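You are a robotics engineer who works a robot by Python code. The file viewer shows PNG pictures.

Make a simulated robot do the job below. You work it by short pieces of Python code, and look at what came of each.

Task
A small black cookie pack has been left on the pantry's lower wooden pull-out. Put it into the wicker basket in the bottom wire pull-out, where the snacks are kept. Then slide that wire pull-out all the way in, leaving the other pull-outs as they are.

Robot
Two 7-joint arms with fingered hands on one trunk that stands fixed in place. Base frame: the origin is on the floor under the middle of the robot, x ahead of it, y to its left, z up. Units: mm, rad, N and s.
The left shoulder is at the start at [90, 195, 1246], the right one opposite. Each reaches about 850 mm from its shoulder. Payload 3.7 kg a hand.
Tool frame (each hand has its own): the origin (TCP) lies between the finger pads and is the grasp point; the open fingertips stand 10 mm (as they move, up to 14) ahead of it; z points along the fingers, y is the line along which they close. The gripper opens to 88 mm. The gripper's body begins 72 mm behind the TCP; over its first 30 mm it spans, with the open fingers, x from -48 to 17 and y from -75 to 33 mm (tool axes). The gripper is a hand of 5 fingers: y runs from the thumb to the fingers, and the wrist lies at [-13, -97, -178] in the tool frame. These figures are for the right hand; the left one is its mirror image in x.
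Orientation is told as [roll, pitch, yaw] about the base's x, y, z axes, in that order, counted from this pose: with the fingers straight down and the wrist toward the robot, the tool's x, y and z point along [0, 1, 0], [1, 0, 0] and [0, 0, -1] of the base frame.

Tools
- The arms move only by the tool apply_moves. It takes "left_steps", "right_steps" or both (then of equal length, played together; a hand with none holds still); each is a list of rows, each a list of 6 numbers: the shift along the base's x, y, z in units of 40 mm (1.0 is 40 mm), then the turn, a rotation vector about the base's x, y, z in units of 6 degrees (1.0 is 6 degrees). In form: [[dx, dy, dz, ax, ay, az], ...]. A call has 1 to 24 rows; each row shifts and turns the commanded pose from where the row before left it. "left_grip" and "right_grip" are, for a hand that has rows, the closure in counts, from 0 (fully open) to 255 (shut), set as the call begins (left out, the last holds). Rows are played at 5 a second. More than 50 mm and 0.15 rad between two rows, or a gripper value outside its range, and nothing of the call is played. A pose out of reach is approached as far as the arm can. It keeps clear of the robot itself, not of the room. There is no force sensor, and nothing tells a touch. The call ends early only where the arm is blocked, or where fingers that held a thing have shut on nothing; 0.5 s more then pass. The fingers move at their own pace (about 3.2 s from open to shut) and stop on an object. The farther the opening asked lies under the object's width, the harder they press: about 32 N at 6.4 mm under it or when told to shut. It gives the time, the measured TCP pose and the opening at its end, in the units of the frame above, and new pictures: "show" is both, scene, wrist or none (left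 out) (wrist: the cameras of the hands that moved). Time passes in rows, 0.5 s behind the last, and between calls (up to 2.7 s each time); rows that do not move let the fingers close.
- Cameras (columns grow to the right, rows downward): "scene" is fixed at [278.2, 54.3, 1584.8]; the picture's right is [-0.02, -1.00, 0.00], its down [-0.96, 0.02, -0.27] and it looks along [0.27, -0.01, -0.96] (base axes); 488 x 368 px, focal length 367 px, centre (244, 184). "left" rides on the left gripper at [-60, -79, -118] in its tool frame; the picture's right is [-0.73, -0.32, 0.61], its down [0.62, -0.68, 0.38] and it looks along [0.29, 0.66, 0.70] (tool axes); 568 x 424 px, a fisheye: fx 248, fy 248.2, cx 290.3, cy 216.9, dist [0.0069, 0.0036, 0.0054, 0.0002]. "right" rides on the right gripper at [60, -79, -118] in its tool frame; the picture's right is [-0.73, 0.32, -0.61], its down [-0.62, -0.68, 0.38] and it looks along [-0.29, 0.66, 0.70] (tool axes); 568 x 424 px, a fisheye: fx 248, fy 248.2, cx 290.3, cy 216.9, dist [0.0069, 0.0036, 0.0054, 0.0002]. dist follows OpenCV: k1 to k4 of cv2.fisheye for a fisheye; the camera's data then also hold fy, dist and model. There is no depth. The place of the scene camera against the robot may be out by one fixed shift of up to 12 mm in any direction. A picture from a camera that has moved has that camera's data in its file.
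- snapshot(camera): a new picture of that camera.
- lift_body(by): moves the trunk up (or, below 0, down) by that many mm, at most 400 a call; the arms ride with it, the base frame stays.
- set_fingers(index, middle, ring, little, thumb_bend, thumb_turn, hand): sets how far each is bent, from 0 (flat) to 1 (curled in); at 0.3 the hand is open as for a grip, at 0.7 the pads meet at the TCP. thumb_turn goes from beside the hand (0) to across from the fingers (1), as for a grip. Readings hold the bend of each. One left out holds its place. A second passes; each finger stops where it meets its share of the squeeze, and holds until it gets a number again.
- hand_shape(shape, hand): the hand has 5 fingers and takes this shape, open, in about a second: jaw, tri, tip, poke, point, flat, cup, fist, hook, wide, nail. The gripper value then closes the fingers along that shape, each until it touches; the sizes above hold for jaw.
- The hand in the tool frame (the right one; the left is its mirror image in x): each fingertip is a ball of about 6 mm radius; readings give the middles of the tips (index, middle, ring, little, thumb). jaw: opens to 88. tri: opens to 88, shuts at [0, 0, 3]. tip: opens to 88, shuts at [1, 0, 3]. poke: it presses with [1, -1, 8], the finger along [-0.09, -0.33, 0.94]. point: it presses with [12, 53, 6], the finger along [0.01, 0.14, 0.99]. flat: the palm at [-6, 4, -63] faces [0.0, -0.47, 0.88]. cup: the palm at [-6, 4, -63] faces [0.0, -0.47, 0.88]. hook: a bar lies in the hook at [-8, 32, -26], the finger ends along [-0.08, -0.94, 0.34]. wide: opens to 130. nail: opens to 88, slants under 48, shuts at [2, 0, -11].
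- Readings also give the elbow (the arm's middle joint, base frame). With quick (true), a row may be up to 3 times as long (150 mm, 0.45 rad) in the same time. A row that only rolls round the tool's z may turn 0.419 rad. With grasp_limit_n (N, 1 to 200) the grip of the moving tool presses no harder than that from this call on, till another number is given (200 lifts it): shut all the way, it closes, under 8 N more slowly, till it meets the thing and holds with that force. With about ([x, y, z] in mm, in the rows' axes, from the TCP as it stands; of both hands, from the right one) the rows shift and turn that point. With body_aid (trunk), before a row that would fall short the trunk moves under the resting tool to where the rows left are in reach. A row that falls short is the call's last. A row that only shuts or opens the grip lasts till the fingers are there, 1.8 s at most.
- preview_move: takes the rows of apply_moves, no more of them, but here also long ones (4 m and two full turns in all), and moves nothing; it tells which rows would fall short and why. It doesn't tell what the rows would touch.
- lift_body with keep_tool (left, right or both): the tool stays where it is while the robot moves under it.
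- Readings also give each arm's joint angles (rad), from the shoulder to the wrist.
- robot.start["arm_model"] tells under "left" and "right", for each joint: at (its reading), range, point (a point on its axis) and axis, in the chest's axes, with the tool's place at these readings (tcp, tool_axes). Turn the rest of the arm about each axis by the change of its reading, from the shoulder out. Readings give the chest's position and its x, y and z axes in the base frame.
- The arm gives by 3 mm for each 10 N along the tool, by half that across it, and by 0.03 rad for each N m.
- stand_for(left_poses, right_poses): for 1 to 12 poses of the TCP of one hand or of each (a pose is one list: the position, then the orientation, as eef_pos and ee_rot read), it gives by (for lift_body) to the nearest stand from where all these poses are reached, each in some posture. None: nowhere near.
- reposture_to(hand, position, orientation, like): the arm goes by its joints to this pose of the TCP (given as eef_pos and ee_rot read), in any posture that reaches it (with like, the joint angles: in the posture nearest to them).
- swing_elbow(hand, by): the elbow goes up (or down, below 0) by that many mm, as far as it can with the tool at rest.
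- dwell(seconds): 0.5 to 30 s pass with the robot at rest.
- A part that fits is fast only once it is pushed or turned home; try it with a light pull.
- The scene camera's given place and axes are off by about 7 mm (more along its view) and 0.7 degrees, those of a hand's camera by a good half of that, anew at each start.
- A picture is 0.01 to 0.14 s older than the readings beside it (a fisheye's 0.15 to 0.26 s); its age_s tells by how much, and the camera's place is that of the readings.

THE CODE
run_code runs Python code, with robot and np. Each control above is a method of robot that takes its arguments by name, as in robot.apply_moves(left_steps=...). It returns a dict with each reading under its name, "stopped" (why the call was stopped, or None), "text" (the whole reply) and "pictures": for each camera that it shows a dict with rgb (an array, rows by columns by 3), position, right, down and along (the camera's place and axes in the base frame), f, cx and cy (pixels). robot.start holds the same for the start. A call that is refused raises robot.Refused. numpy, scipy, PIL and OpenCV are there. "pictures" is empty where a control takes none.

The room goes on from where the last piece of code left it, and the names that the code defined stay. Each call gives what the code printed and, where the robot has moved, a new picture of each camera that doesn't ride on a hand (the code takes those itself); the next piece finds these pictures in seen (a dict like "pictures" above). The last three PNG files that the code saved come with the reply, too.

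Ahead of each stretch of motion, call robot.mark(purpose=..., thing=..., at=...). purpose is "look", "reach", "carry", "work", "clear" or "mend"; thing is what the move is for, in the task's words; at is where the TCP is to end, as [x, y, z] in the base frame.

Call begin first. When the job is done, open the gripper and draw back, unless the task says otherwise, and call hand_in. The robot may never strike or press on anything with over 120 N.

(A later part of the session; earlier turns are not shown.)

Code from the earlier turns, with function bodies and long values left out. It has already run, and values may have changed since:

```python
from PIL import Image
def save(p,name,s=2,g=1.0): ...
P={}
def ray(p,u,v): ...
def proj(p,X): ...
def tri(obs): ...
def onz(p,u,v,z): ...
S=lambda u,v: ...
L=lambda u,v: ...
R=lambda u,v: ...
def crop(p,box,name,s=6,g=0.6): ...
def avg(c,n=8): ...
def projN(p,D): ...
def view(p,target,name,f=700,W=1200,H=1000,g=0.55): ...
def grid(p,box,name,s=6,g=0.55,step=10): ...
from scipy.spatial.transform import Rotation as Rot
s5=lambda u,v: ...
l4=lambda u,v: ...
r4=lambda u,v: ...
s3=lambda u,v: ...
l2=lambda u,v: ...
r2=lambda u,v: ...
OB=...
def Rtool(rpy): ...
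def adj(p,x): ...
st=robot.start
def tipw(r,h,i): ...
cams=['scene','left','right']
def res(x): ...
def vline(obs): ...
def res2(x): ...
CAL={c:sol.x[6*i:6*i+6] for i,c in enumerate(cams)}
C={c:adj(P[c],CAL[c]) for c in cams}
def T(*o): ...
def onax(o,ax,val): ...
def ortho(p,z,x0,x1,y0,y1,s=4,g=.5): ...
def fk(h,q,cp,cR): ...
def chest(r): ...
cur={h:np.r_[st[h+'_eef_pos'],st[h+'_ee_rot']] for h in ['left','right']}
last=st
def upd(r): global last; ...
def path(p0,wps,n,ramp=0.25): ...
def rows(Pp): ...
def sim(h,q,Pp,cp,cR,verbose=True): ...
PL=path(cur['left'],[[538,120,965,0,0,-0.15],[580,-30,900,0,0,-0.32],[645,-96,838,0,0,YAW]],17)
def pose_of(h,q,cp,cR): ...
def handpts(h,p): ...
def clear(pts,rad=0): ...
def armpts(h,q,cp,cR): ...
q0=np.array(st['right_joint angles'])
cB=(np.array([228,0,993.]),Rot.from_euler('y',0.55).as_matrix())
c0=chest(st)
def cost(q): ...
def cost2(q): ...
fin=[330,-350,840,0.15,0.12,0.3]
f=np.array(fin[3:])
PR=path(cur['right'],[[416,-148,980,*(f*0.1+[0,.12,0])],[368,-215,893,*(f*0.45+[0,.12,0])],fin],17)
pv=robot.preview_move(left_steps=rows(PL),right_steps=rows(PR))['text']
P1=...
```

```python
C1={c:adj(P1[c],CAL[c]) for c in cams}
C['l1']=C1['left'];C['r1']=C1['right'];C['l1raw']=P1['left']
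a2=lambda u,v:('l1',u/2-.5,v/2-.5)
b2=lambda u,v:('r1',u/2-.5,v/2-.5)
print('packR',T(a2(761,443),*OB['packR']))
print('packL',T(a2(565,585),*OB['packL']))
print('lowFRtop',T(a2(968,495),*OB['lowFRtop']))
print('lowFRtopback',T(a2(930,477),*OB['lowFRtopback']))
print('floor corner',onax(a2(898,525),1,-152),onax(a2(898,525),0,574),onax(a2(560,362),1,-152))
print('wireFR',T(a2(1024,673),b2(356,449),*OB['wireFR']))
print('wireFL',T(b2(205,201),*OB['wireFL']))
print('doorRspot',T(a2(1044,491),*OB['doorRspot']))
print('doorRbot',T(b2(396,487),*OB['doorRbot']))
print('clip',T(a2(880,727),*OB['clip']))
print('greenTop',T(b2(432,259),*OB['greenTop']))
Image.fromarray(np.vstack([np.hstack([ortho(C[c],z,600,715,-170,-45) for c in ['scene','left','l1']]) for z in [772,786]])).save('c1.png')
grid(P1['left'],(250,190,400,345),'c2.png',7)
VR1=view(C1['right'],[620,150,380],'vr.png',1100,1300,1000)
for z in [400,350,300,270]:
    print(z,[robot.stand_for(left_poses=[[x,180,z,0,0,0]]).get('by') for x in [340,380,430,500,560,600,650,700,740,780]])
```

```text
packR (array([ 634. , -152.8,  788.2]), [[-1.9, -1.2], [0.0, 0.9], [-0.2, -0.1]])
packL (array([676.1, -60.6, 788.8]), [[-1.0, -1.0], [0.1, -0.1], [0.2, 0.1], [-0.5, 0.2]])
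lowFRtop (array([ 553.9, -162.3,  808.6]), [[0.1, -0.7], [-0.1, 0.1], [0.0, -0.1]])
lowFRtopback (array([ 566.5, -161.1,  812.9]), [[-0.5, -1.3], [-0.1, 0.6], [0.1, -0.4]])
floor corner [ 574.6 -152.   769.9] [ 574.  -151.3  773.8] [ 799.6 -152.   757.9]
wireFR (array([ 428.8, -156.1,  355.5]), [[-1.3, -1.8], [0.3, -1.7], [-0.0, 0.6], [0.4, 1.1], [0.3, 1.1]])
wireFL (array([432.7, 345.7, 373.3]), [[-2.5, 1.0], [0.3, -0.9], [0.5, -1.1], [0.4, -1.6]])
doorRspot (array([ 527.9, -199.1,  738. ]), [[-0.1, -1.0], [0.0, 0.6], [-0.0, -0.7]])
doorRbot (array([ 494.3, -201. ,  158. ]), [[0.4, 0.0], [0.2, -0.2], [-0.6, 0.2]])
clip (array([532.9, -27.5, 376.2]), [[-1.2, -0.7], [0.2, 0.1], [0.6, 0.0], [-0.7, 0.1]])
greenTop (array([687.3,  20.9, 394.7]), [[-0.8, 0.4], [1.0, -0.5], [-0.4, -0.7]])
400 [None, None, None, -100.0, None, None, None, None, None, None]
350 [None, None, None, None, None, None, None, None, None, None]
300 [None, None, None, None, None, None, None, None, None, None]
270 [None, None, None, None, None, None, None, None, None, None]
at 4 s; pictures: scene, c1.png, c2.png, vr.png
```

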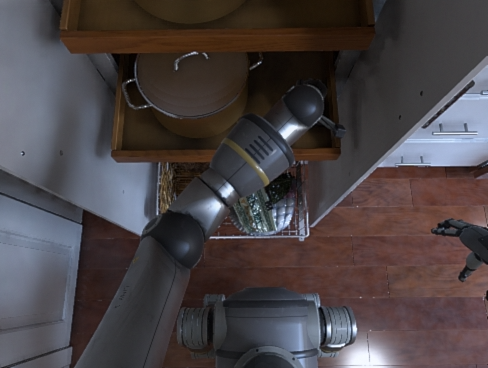

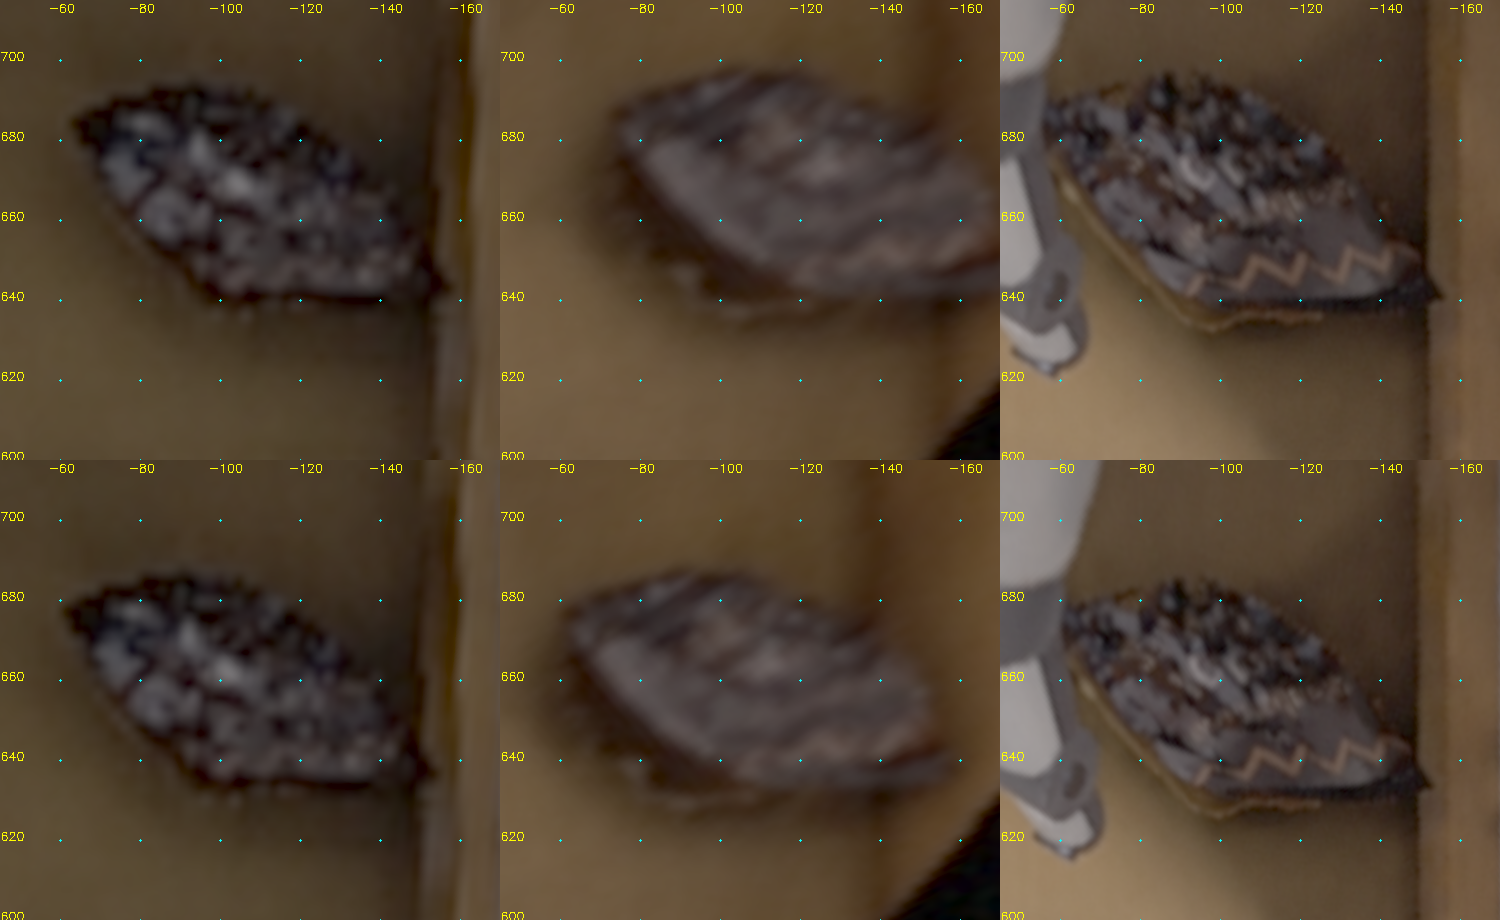

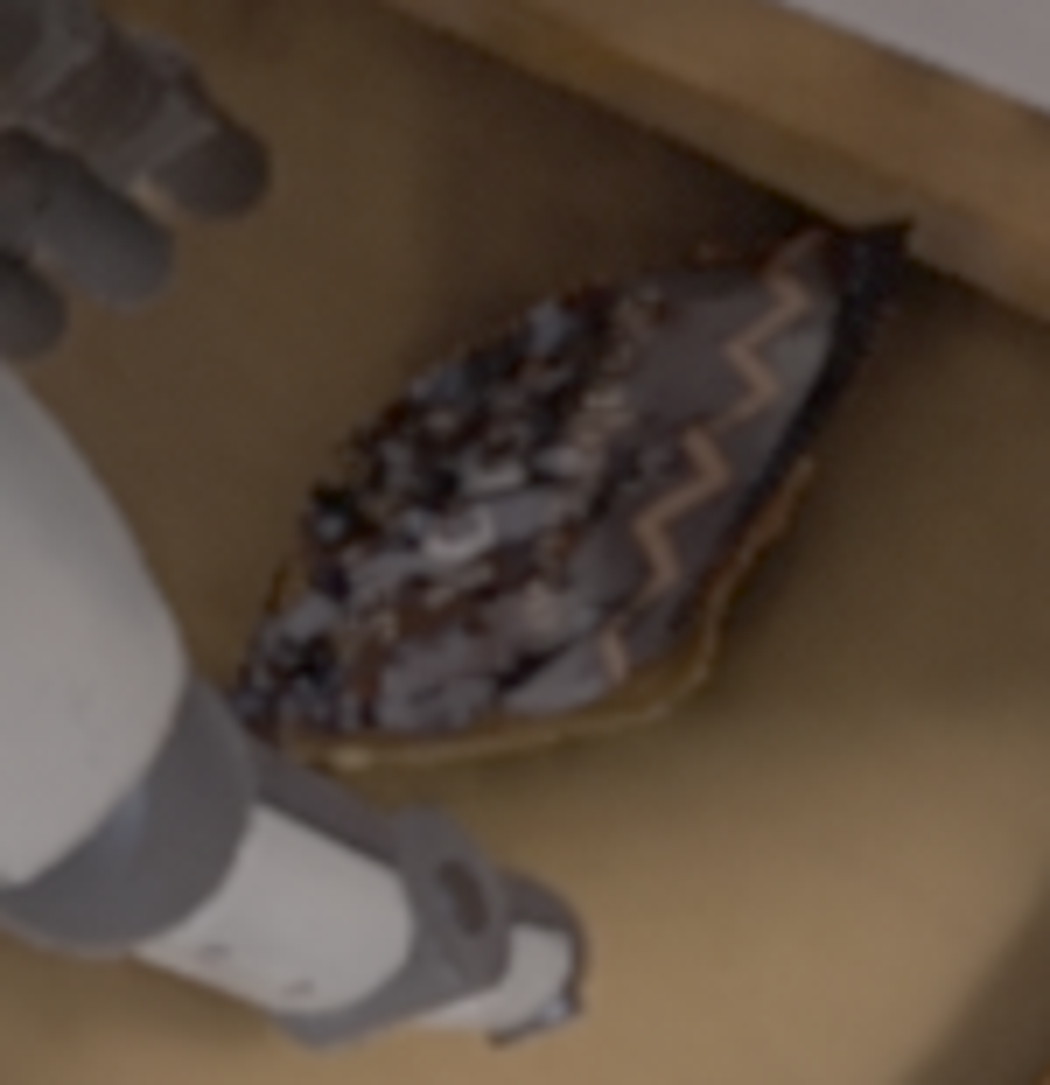

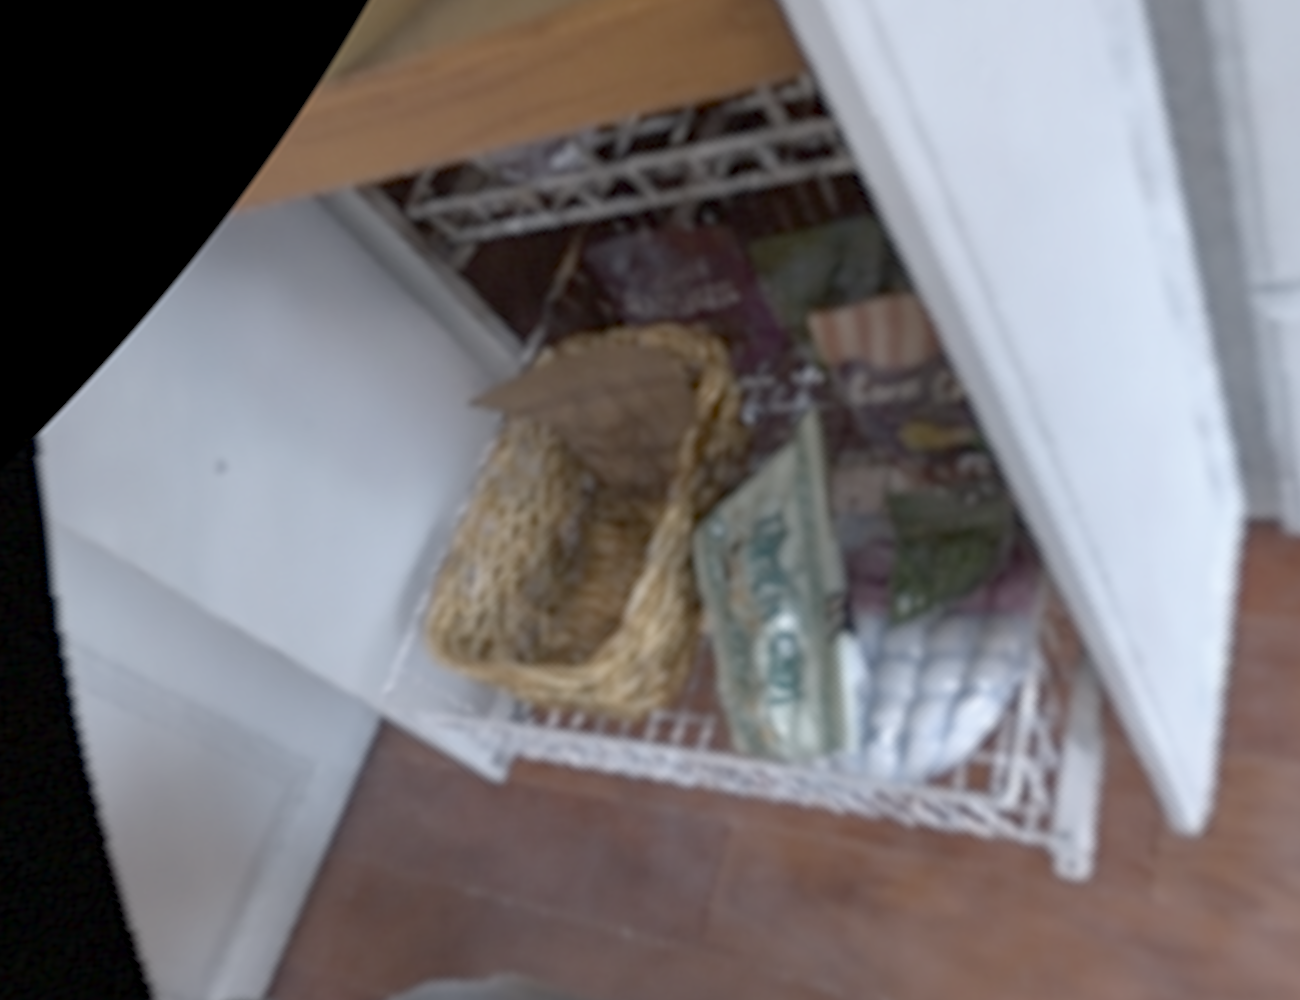

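```python
for z in [650,500,400,300]:
    xs=[350,430,500,550,620,700,760,800]
    print(z,'L',[robot.stand_for(left_poses=[[x,180,z,0,0,0]]).get('by') for x in xs],'R',[robot.stand_for(right_poses=[[x,-180,z,0,0,0]]).get('by') for x in xs])
print([robot.stand_for(left_poses=[[x,450,400,0,0,0]]).get('by') for x in [200,300,400,500]])
print(robot.stand_for(left_poses=[[550,180,350,0,0,0]],right_poses=[[550,-180,350,0,0,0]]))
print(robot.stand_for(left_poses=[[400,280,650,0,0,0]],right_poses=[[550,-180,350,0,0,0]]))
for tgt in [[570,230,420],[570,230,350],[570,230,290],[730,130,345]]:
    Pp=np.array([cur['left'],[470,0,850,0,0,-.2],[460,200,800,0,0,0],tgt+[0,0,0]])
    print(tgt,robot.preview_move(left_steps=rows(Pp))['text'].split('\n')[0])
```

```text
650 L [0.0, 0.0, -100.0, -100.0, -100.0, -100.0, -100.0, None] R [0.0, 0.0, -100.0, -100.0, -100.0, -200.0, -200.0, -200.0]
500 L [-100.0, -100.0, -100.0, -100.0, -100.0, None, None, None] R [-100.0, -100.0, -100.0, -200.0, -200.0, -200.0, -200.0, -200.0]
400 L [None, None, -100.0, None, None, None, None, None] R [None, -200.0, -200.0, -200.0, -200.0, -200.0, None, None]
300 L [None, None, None, None, None, None, None, None] R [None, None, -200.0, -200.0, None, None, None, None]
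[None, None, None, None]
{'stopped': None, 'text': 'by: None', 'by': None, 'pictures': {}}
{'stopped': None, 'text': 'by: None', 'by': None, 'pictures': {}}
[570, 230, 420] left hand would fall short: row 3 (row 3: the arm is stretched; short by 115.0 mm and 0.0 rad; the last pose is in reach with the trunk moved by -150.0 mm; with body_aid the robot looks for a place from which the rows are in reach)
[570, 230, 350] left hand would fall short: row 3 (row 3: the arm is stretched; short by 178.0 mm and 0.0 rad; the last pose is in reach with the trunk moved by -150.0 mm; with body_aid the robot looks for a place from which the rows are in reach)
[570, 230, 290] left hand would fall short: row 3 (row 3: the arm is stretched; short by 233.0 mm and 0.0 rad; no clear posture reaches the last pose from here; with body_aid the robot looks for a place from which the rows are in reach)
[730, 130, 345] left hand would fall short: row 3 (row 3: the arm is stretched; short by 264.0 mm and 0.0 rad; no clear posture reaches the last pose from here; with body_aid the robot looks for a place from which the rows are in reach)
at 4 s; pictures: scene
```

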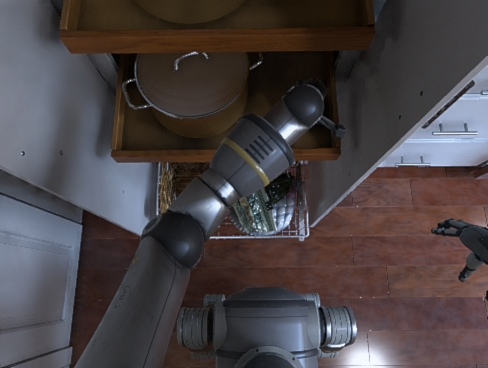

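```python
YAW=np.radians(-17)
G=[656,-107,785.5,0,0,YAW]
Pp=path(cur['left'],[[655,-106,812,0,0,YAW-0.01],G],7,0.3)
print(robot.preview_move(left_steps=rows(Pp))['text'])
robot.mark(purpose='reach',thing='small black cookie pack',at=G[:3])
r=robot.apply_moves(left_steps=rows(Pp),show='wrist');upd(r)
save(avg('left',2),'c1.png',2,.55)
if r['stopped'] is None and np.linalg.norm(cur['left'][:3]-G[:3])<4:
    r=robot.apply_moves(left_steps=[[0]*6],left_grip=255,grasp_limit_n=10,show='wrist');upd(r)
    P2={'left':avg('left',3)};save(P2['left'],'left.png',2,.55)
```

```text
every row is in reach
left fingertips at the last pose, as now bent (base frame): [[695.0, -125.0, 782.0], [699.0, -111.0, 782.0], [704.0, -98.0, 785.0], [705.0, -85.0, 798.0], [613.0, -94.0, 783.0]]
clock: 5.8
left_eef_pos: [657.4, -106.8, 789.5]
left_ee_rot: [0.002, -0.008, -0.299]
left_finger_gap: 71.9
left_shape: jaw
left_bend: [0.36, 0.38, 0.36, 0.39, 0.37, 0.98]
left_fingertips: [[-5.1, 43.3, 3.0], [10.3, 41.9, 3.7], [23.0, 44.3, 0.5], [36.3, 41.1, -13.4], [-0.2, -44.1, 2.1]]
left_joint angles: [1.005, -0.082, -1.162, 0.824, 0.339, -0.855, 0.724]
left_elbow: [349.4, 137.2, 1040.1]
right_eef_pos: [329.9, -350.6, 840.0]
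right_ee_rot: [0.147, 0.118, 0.3]
right_finger_gap: 87.7
right_shape: jaw
right_bend: [0.3, 0.3, 0.3, 0.3, 0.3, 0.97]
right_fingertips: [[4.9, 49.0, 2.3], [-9.4, 49.1, 2.7], [-23.7, 49.8, 0.8], [-36.4, 47.3, -16.1], [-0.3, -50.3, 1.2]]
right_joint angles: [0.401, 1.669, -1.183, 2.155, -2.524, 0.269, -2.267]
right_elbow: [99.6, -527.1, 1252.8]
left joints allow a turn about the tool's z of: [0.698, -0.698]
trunk travel left (down, up): [-264.0, 151.0]
chest position: [71.2, 0.1, 1247.6]
chest axes: [[0.9909, 0.0, -0.1345], [0.0, 1.0, -0.0002], [0.1345, 0.0002, 0.9909]]
at 6 s; pictures: scene, c1.png
```

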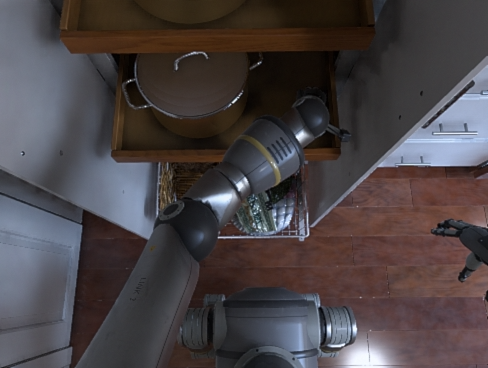

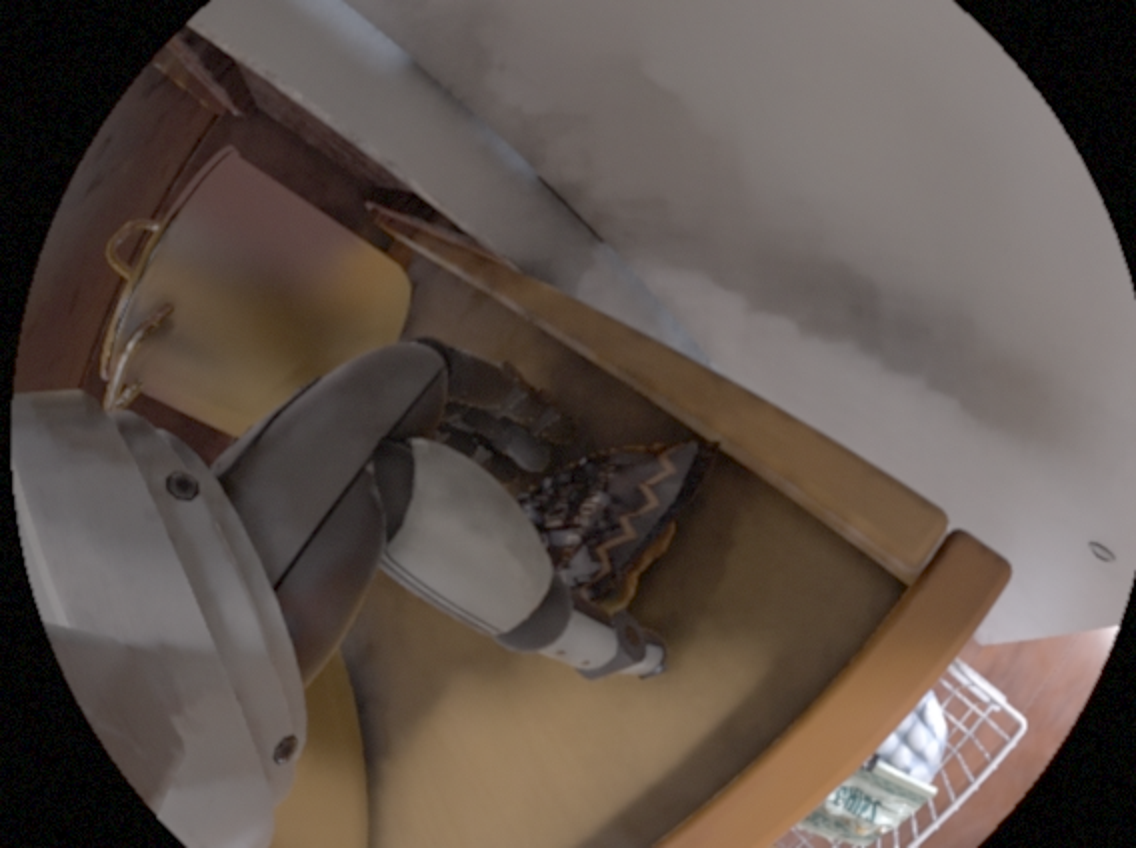

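```python
P2={c:avg(c,6) for c in cams}
print({k:v for k,v in P2['left'].items() if k!='rgb'})
C['l2']=adj(P2['left'],CAL['left']);C['r2']=adj(P2['right'],CAL['right'])
grid(P1['left'],(270,190,500,350),'c1.png',6,.45)
grid(P2['left'],(250,190,520,350),'c2.png',6,.45)
grid(P2['right'],(220,0,340,90),'c3.png',10,.45)
```

```text
{'position': array([ 561.8, -140.4,  906.6]), 'right': array([-0.514 , -0.5999, -0.613 ]), 'down': array([-0.4649,  0.7955, -0.3887]), 'along': array([ 0.7209,  0.0852, -0.6878]), 'f': 248.0, 'cx': 290.3, 'cy': 216.9, 'fy': 248.2, 'dist': array([0.0069, 0.0036, 0.0054, 0.0002]), 'model': 'fisheye', 'age_s': 0.213}
at 6 s; pictures: c1.png, c2.png, c3.png
```

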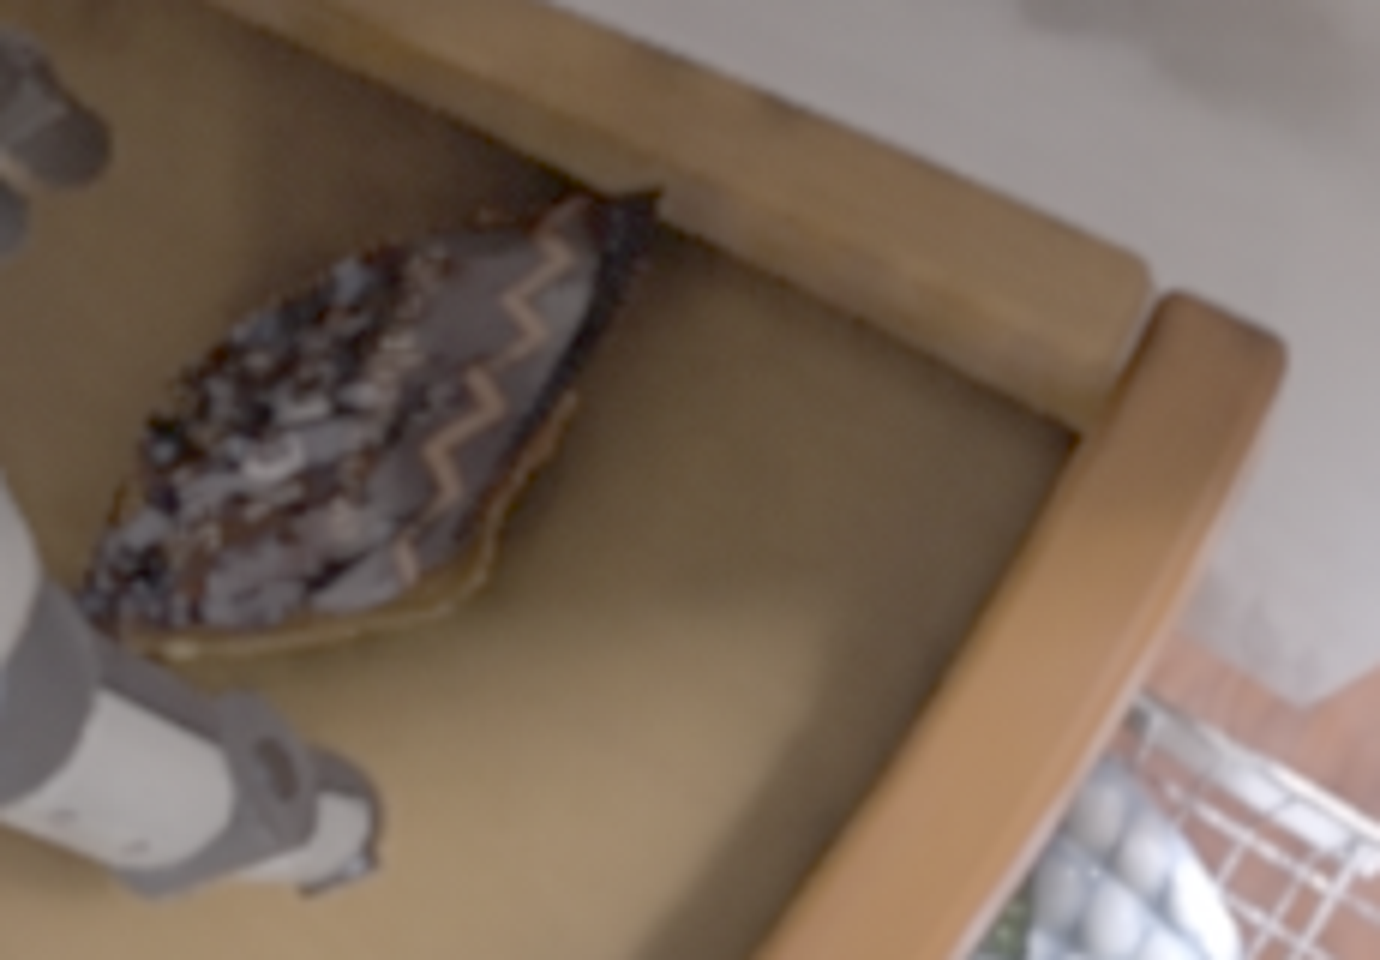

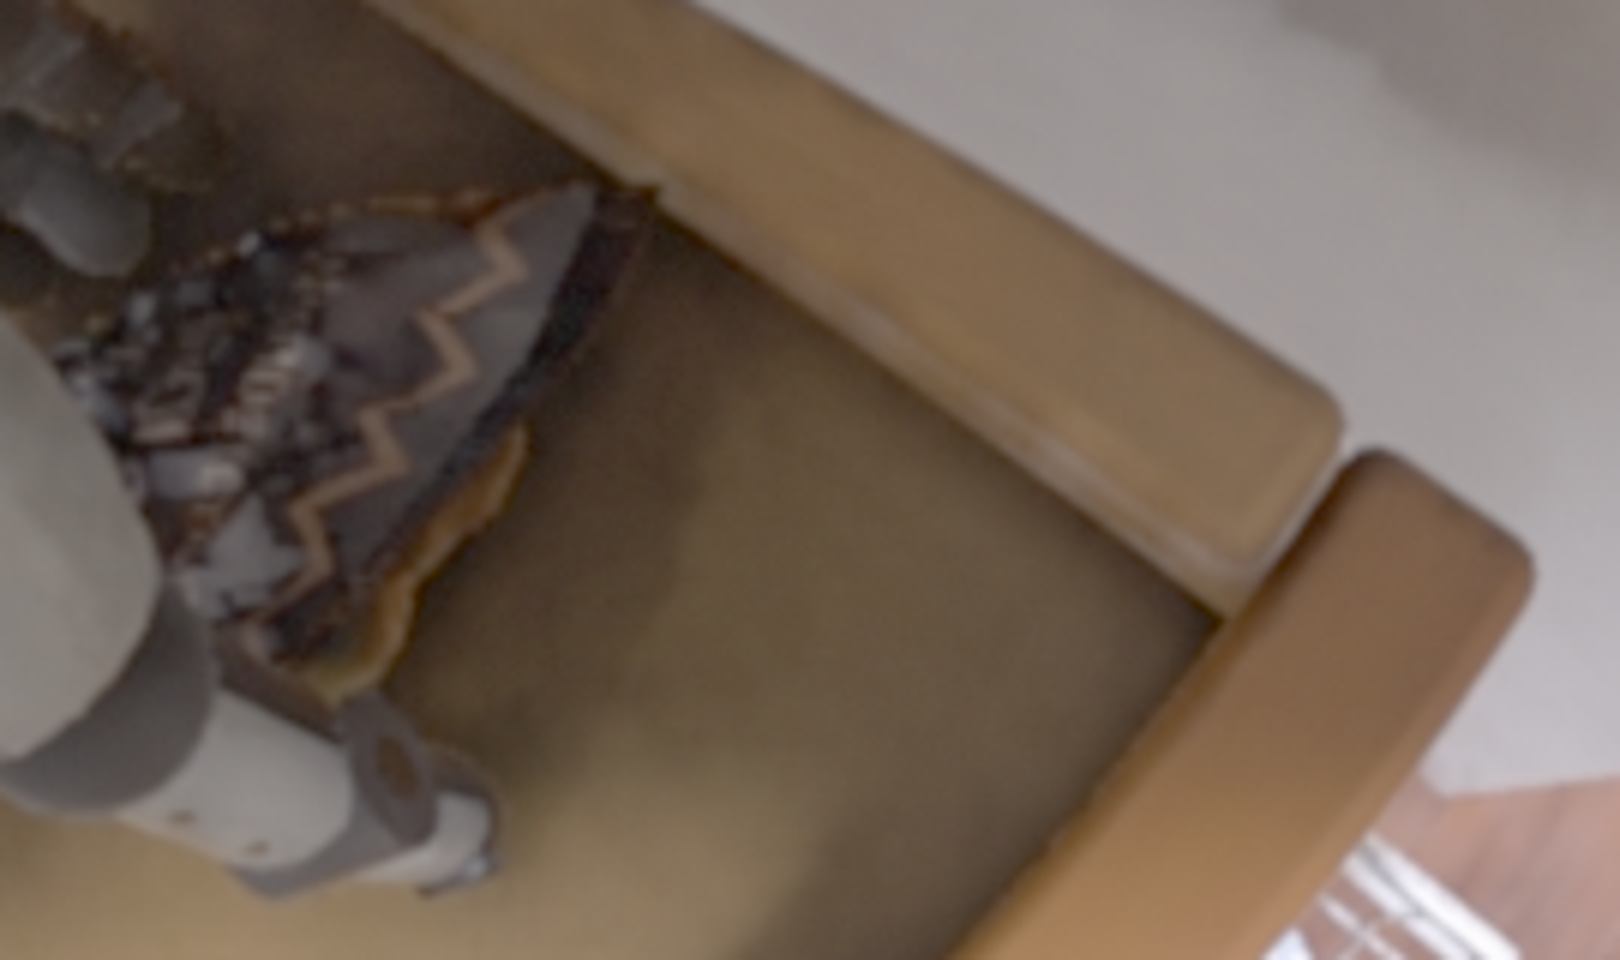

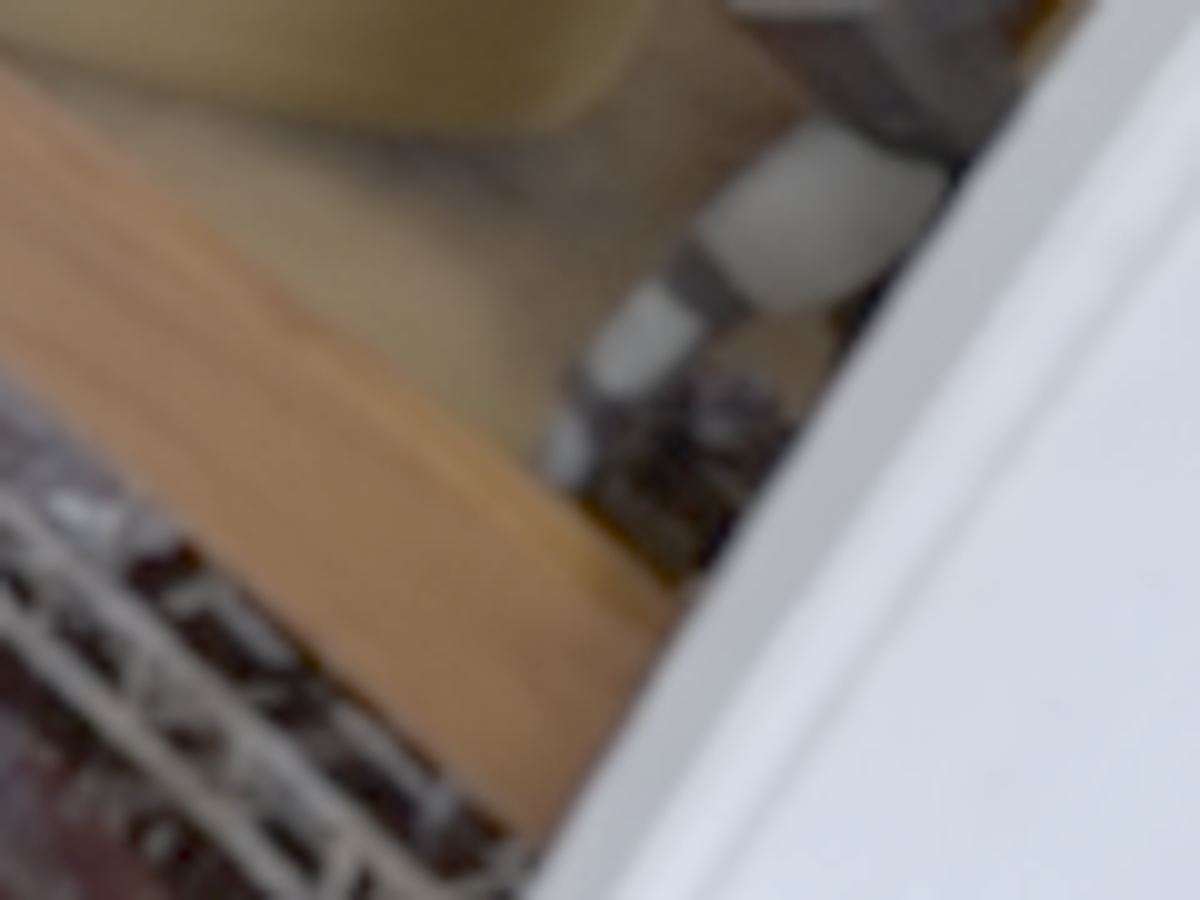

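```python
a6=lambda u,v:('l1',270+u/6-.5,190+v/6-.5)
b6=lambda u,v:('l2',250+u/6-.5,190+v/6-.5)
print('packR',T(a6(663,187),b6(660,187)))
print('floorcorner',T(a6(1080,435),b6(1224,620)))
print('zig1',T(a6(508,297),b6(425,320)))
print('zig2',T(a6(433,447),b6(300,507)))
print('zig3',T(a6(475,378),b6(367,417)))
print('rim',T(a6(571,398),b6(521,430)))
print('FRtop',T(a6(1287,350),b6(1535,565)))
print('side top',T(a6(1148,268),b6(1342,412)))
print('spot',T(a2(1044,491),('l2',1102/2-.5,551/2-.5)))
for i in range(5): print(tipw(last,'left',i).round(1),((proj(C['l2'],tipw(last,'left',i))+.5-[250,190])*6).round())
print(fk('left',last['left_joint angles'],*chest(last))[0].round(1))
print(robot.preview_move(left_steps=[[0]*6])['text'])
```

```text
packR (array([ 625.7, -150.6,  801.4]), [[-0.2, -0.7], [0.2, 1.0]])
floorcorner (array([ 573.6, -152.1,  771.4]), [[0.2, 0.0], [-0.3, -0.1]])
zig1 (array([ 634.1, -130.2,  804.8]), [[-0.2, -0.5], [0.2, 0.8]])
zig2 (array([ 632.9, -111. ,  803.5]), [[-0.4, -0.7], [0.4, 1.1]])
zig3 (array([ 633.4, -120.4,  803.2]), [[-0.4, -1.0], [0.4, 1.4]])
rim (array([ 632.3, -125.4,  782.8]), [[-0.9, -2.0], [0.9, 2.8]])
FRtop (array([ 554.5, -167.5,  787.8]), [[-0.2, 0.1], [0.3, -0.1]])
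side top (array([ 572.5, -167.7,  791.9]), [[-0.6, 0.1], [0.9, 0.0]])
spot (array([ 525.8, -206.1,  716.5]), [[-0.1, 0.1], [0.1, -0.1]])
[ 697.3 -124.4  786.8] [163. 126.]
[ 700.5 -109.3  786.2] [ 83. 214.]
[706.5 -97.9 789.4] [ -7. 252.]
[707.3 -84.2 803.3] [-152.  295.]
[615.2 -94.  787. ] [399. 811.]
[[  91.   125.1 1244.9]
 [  91.   195.1 1244.9]
 [ 167.   186.9 1180.7]
 [ 350.5  140.3 1041.6]
 [ 428.3   85.7 1002.7]
 [ 566.9  -66.2  965.7]
 [ 599.   -75.9  922. ]
 [ 657.4 -106.7  788.6]]
every row is in reach
left fingertips at the last pose, as now bent (base frame): [[695.0, -125.0, 782.0], [698.0, -110.0, 782.0], [704.0, -98.0, 785.0], [705.0, -85.0, 798.0], [613.0, -94.0, 783.0]]
at 6 s; pictures: scene
```

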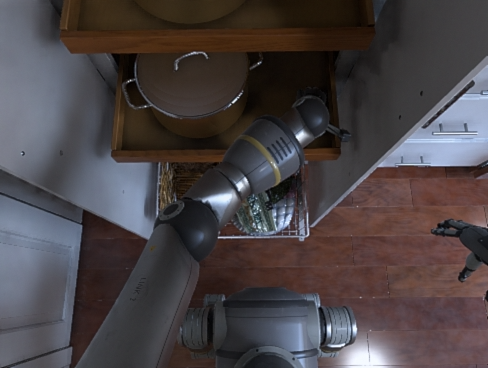

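```python
for X in [[634,-152.8,788.2],[676,-60.6,788.8],[558,-164.5,799.7],[573.5,-164.5,799.7]]:
    print(X,((proj(C['l1'],X)+.5-[270,190])*6).round(),((proj(C['l2'],X)+.5-[250,190])*6).round())
Image.fromarray(np.vstack([np.hstack([ortho(C[c],z,600,720,-170,-45) for z in [772,782,792]]) for c in ['l1','l2']])).save('c1.png')
a=[(np.clip(p['right']['rgb'][10:70,260:320]/255,0,1)**.45*255).astype(np.uint8) for p in [P1,P2]]
Image.fromarray(np.hstack(a)).resize((1440,720),Image.BICUBIC).save('c2.png')
```

```text
[634, -152.8, 788.2] [651. 182.] [671. 185.]
[676, -60.6, 788.8] [ 69. 609.] [-77. 626.]
[558, -164.5, 799.7] [1253.  329.] [1498.  544.]
[573.5, -164.5, 799.7] [1122.  267.] [1314.  415.]
at 6 s; pictures: c1.png, c2.png
```

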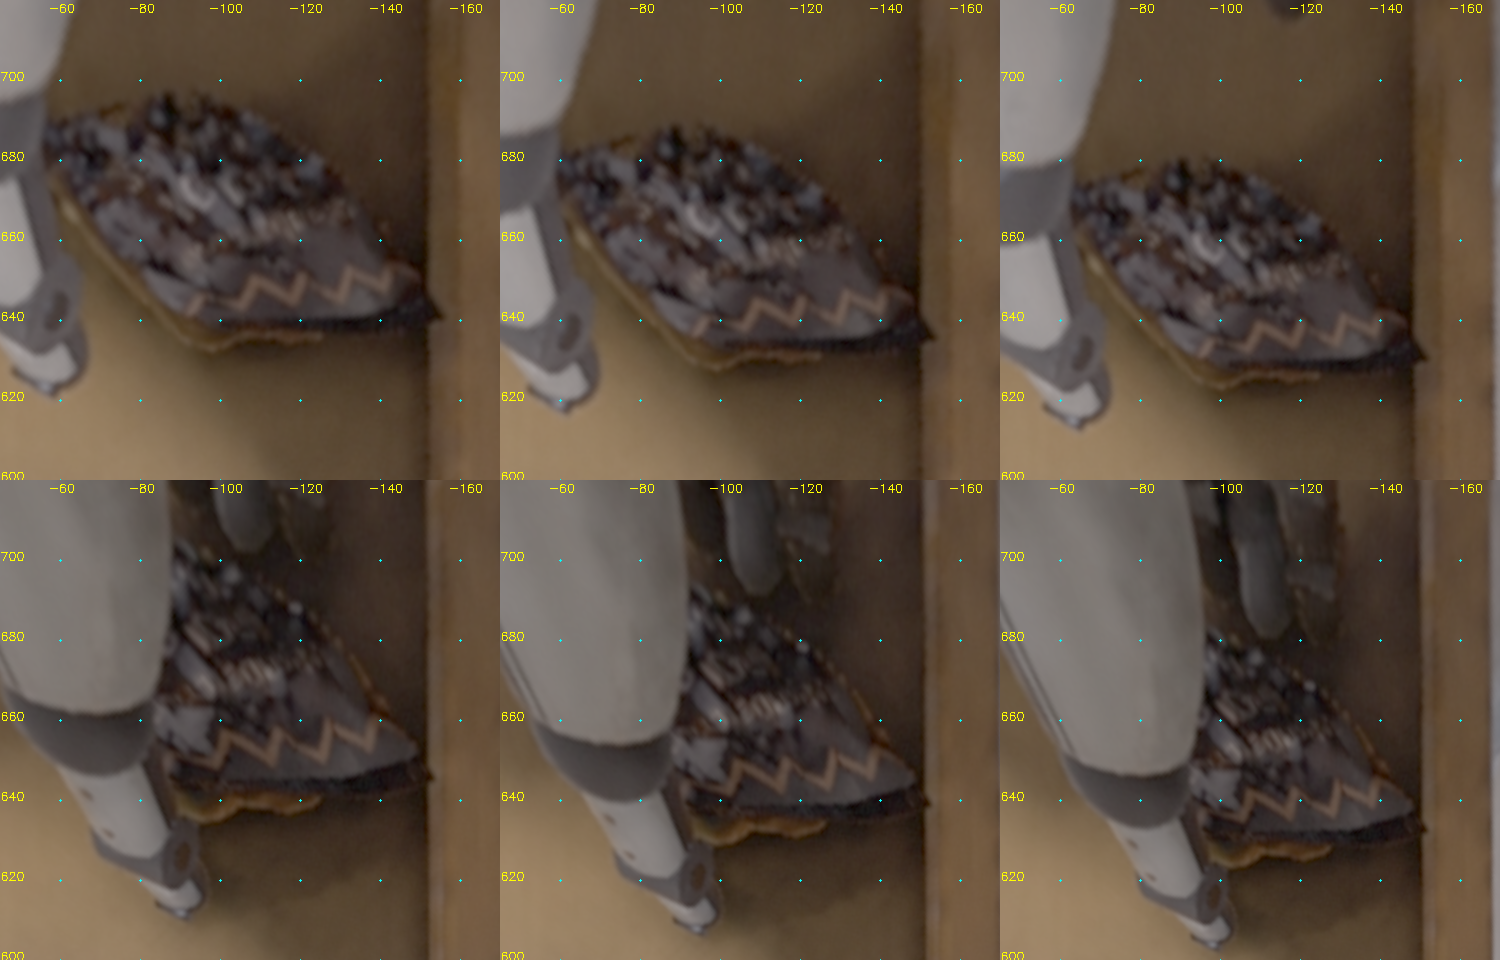

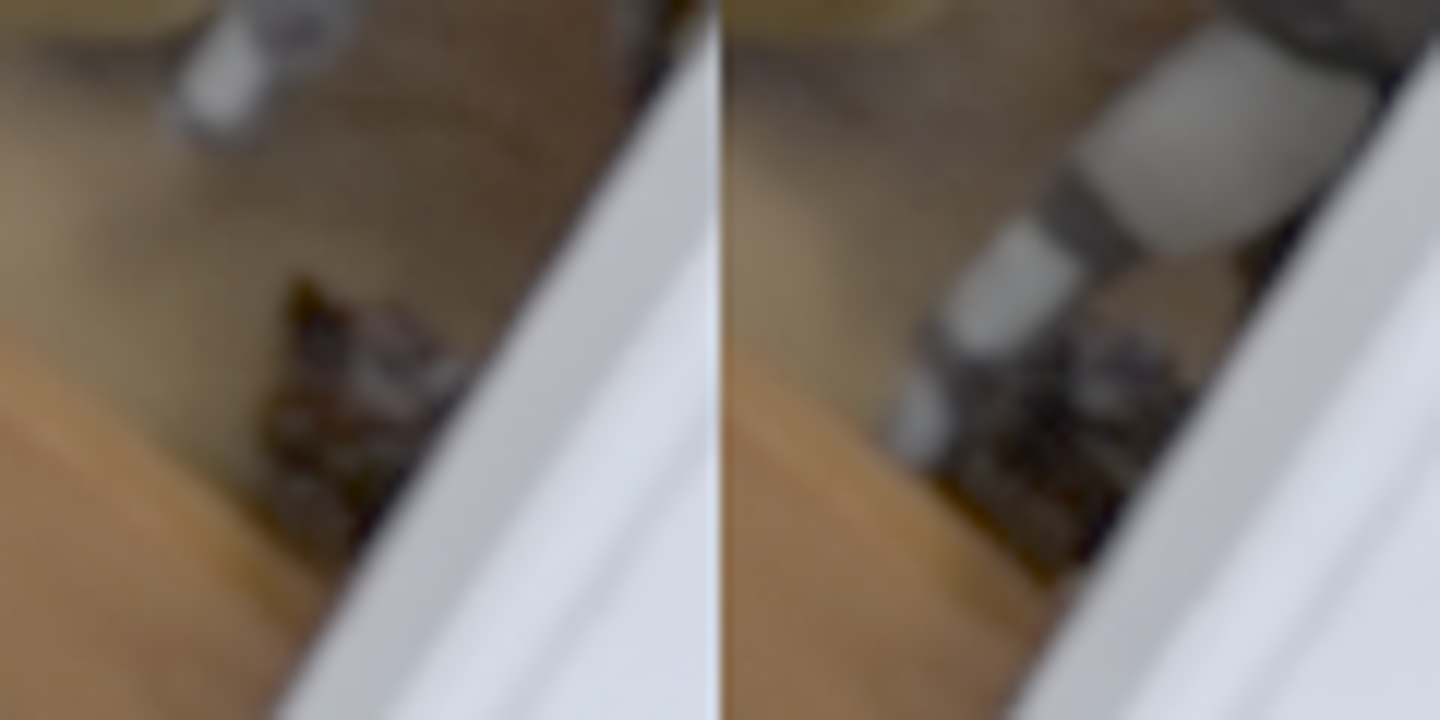

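```python
robot.mark(purpose='reach',thing='small black cookie pack',at=[656,-107,788])
r=robot.apply_moves(left_steps=[[0,0,3/40,0,0,0]]+[[0]*6]*5,left_grip=255,grasp_limit_n=10,show='wrist');upd(r)
P3={'left':avg('left',4)};grid(P3['left'],(200,150,520,380),'left.png',4,.5)
print(robot.preview_move(left_steps=[[0]*6])['text'])
for i in range(5): print(tipw(last,'left',i).round(1))
```

```text
clock: 7.5
left_eef_pos: [656.2, -106.2, 790.0]
left_ee_rot: [-0.001, -0.004, -0.301]
left_finger_gap: 34.7
left_shape: jaw
left_bend: [0.58, 0.55, 0.57, 0.6, 0.52, 1.0]
left_fingertips: [[-5.1, 18.5, 2.4], [8.7, 23.6, 3.2], [23.2, 21.2, -0.4], [35.3, 18.7, -9.9], [-0.4, -27.3, 2.8]]
left_joint angles: [1.019, -0.073, -1.197, 0.827, 0.372, -0.855, 0.738]
left_elbow: [351.1, 144.0, 1042.6]
right_eef_pos: [330.2, -350.7, 840.2]
right_ee_rot: [0.147, 0.118, 0.3]
right_finger_gap: 87.7
right_shape: jaw
right_bend: [0.3, 0.3, 0.3, 0.3, 0.3, 0.97]
right_fingertips: [[4.9, 49.0, 2.3], [-9.4, 49.1, 2.7], [-23.7, 49.8, 0.8], [-36.4, 47.3, -16.1], [-0.3, -50.3, 1.2]]
right_joint angles: [0.401, 1.667, -1.182, 2.154, -2.522, 0.269, -2.269]
right_elbow: [99.6, -527.1, 1252.8]
left joints allow a turn about the tool's z of: [0.698, -0.698]
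trunk travel left (down, up): [-264.0, 151.0]
chest position: [71.1, 0.0, 1248.0]
chest axes: [[0.991, 0.0, -0.1336], [0.0, 1.0, 0.0], [0.1336, 0.0, 0.991]]
every row is in reach
left fingertips at the last pose, as now bent (base frame): [[669.0, -117.0, 784.0], [675.0, -104.0, 785.0], [677.0, -90.0, 787.0], [679.0, -78.0, 798.0], [632.0, -100.0, 785.0]]
[ 672.4 -116.6  787.7]
[ 681.3 -104.9  786.9]
[683.3 -90.3 790.5]
[684.5 -78.  799.9]
[630.  -98.5 787.1]
at 8 s; pictures: scene, left.png
```

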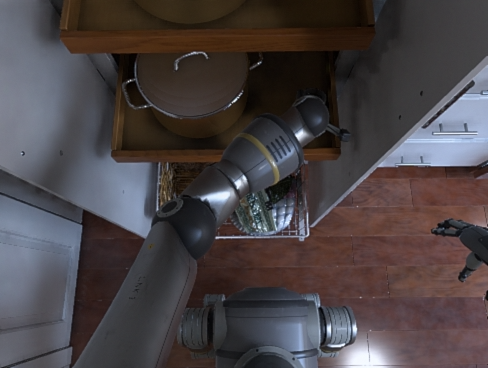

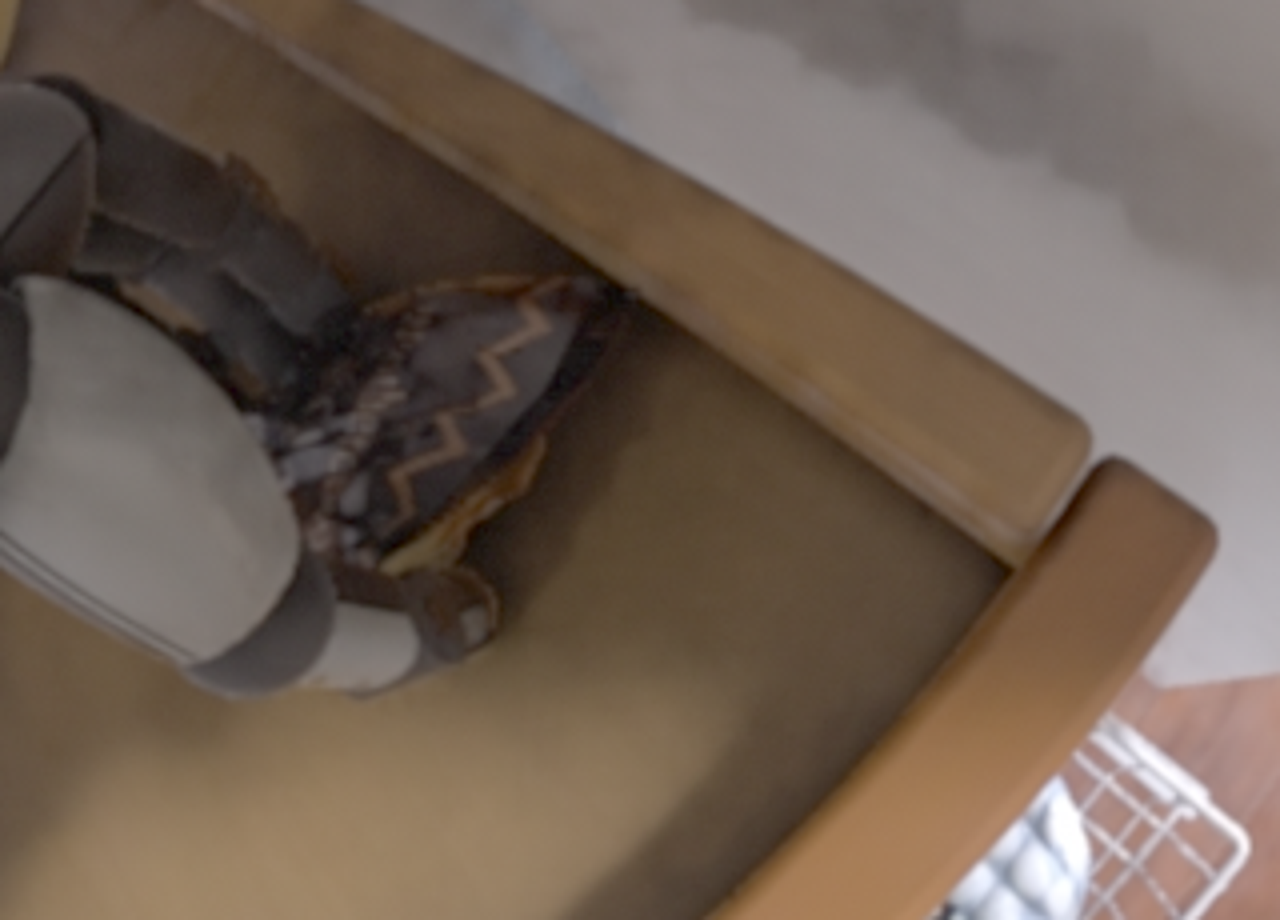

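```python
cmd=np.array([656,-107,788,0,0,YAW])
Pp=path(cmd,[[654,-103,815,0,0,YAW],[635,-88,845,0,0,YAW]],6,0.3)
robot.mark(purpose='carry',thing='small black cookie pack',at=[635,-88,845])
r=robot.apply_moves(left_steps=rows(Pp),show='wrist');upd(r);cmd=Pp[-1]
P4={c:avg(c,4) for c in ['left','right']};grid(P4['left'],(200,150,520,380),'left.png',4,.5);grid(P4['right'],(220,0,340,90),'c3.png',8,.45)
```

```text
clock: 9.5
left_eef_pos: [633.5, -88.1, 843.3]
left_ee_rot: [0.001, -0.004, -0.299]
left_finger_gap: 0.0
left_shape: jaw
left_bend: [0.71, 0.71, 0.71, 0.72, 0.65, 1.0]
left_fingertips: [[-5.3, 0.3, 2.7], [9.4, 2.7, 4.6], [23.6, -0.1, 1.4], [34.8, 0.8, -9.6], [-1.3, -12.6, 3.7]]
left_joint angles: [1.047, 0.096, -1.237, 1.206, 0.408, -1.072, 0.834]
left_elbow: [360.2, 198.5, 1052.3]
right_eef_pos: [330.4, -350.8, 840.1]
right_ee_rot: [0.147, 0.118, 0.3]
right_finger_gap: 87.7
right_shape: jaw
right_bend: [0.3, 0.3, 0.3, 0.3, 0.3, 0.97]
right_fingertips: [[4.9, 49.0, 2.3], [-9.4, 49.1, 2.7], [-23.7, 49.8, 0.8], [-36.4, 47.3, -16.1], [-0.3, -50.3, 1.2]]
right_joint angles: [0.401, 1.667, -1.182, 2.154, -2.522, 0.269, -2.269]
right_elbow: [99.6, -527.1, 1252.8]
left joints allow a turn about the tool's z of: [1.396, -1.222]
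trunk travel left (down, up): [-264.0, 151.0]
chest position: [71.4, -0.1, 1248.0]
chest axes: [[0.991, 0.0, -0.134], [0.0, 1.0, 0.0], [0.134, 0.0, 0.991]]
at 10 s; pictures: scene, left.png, c3.png
```

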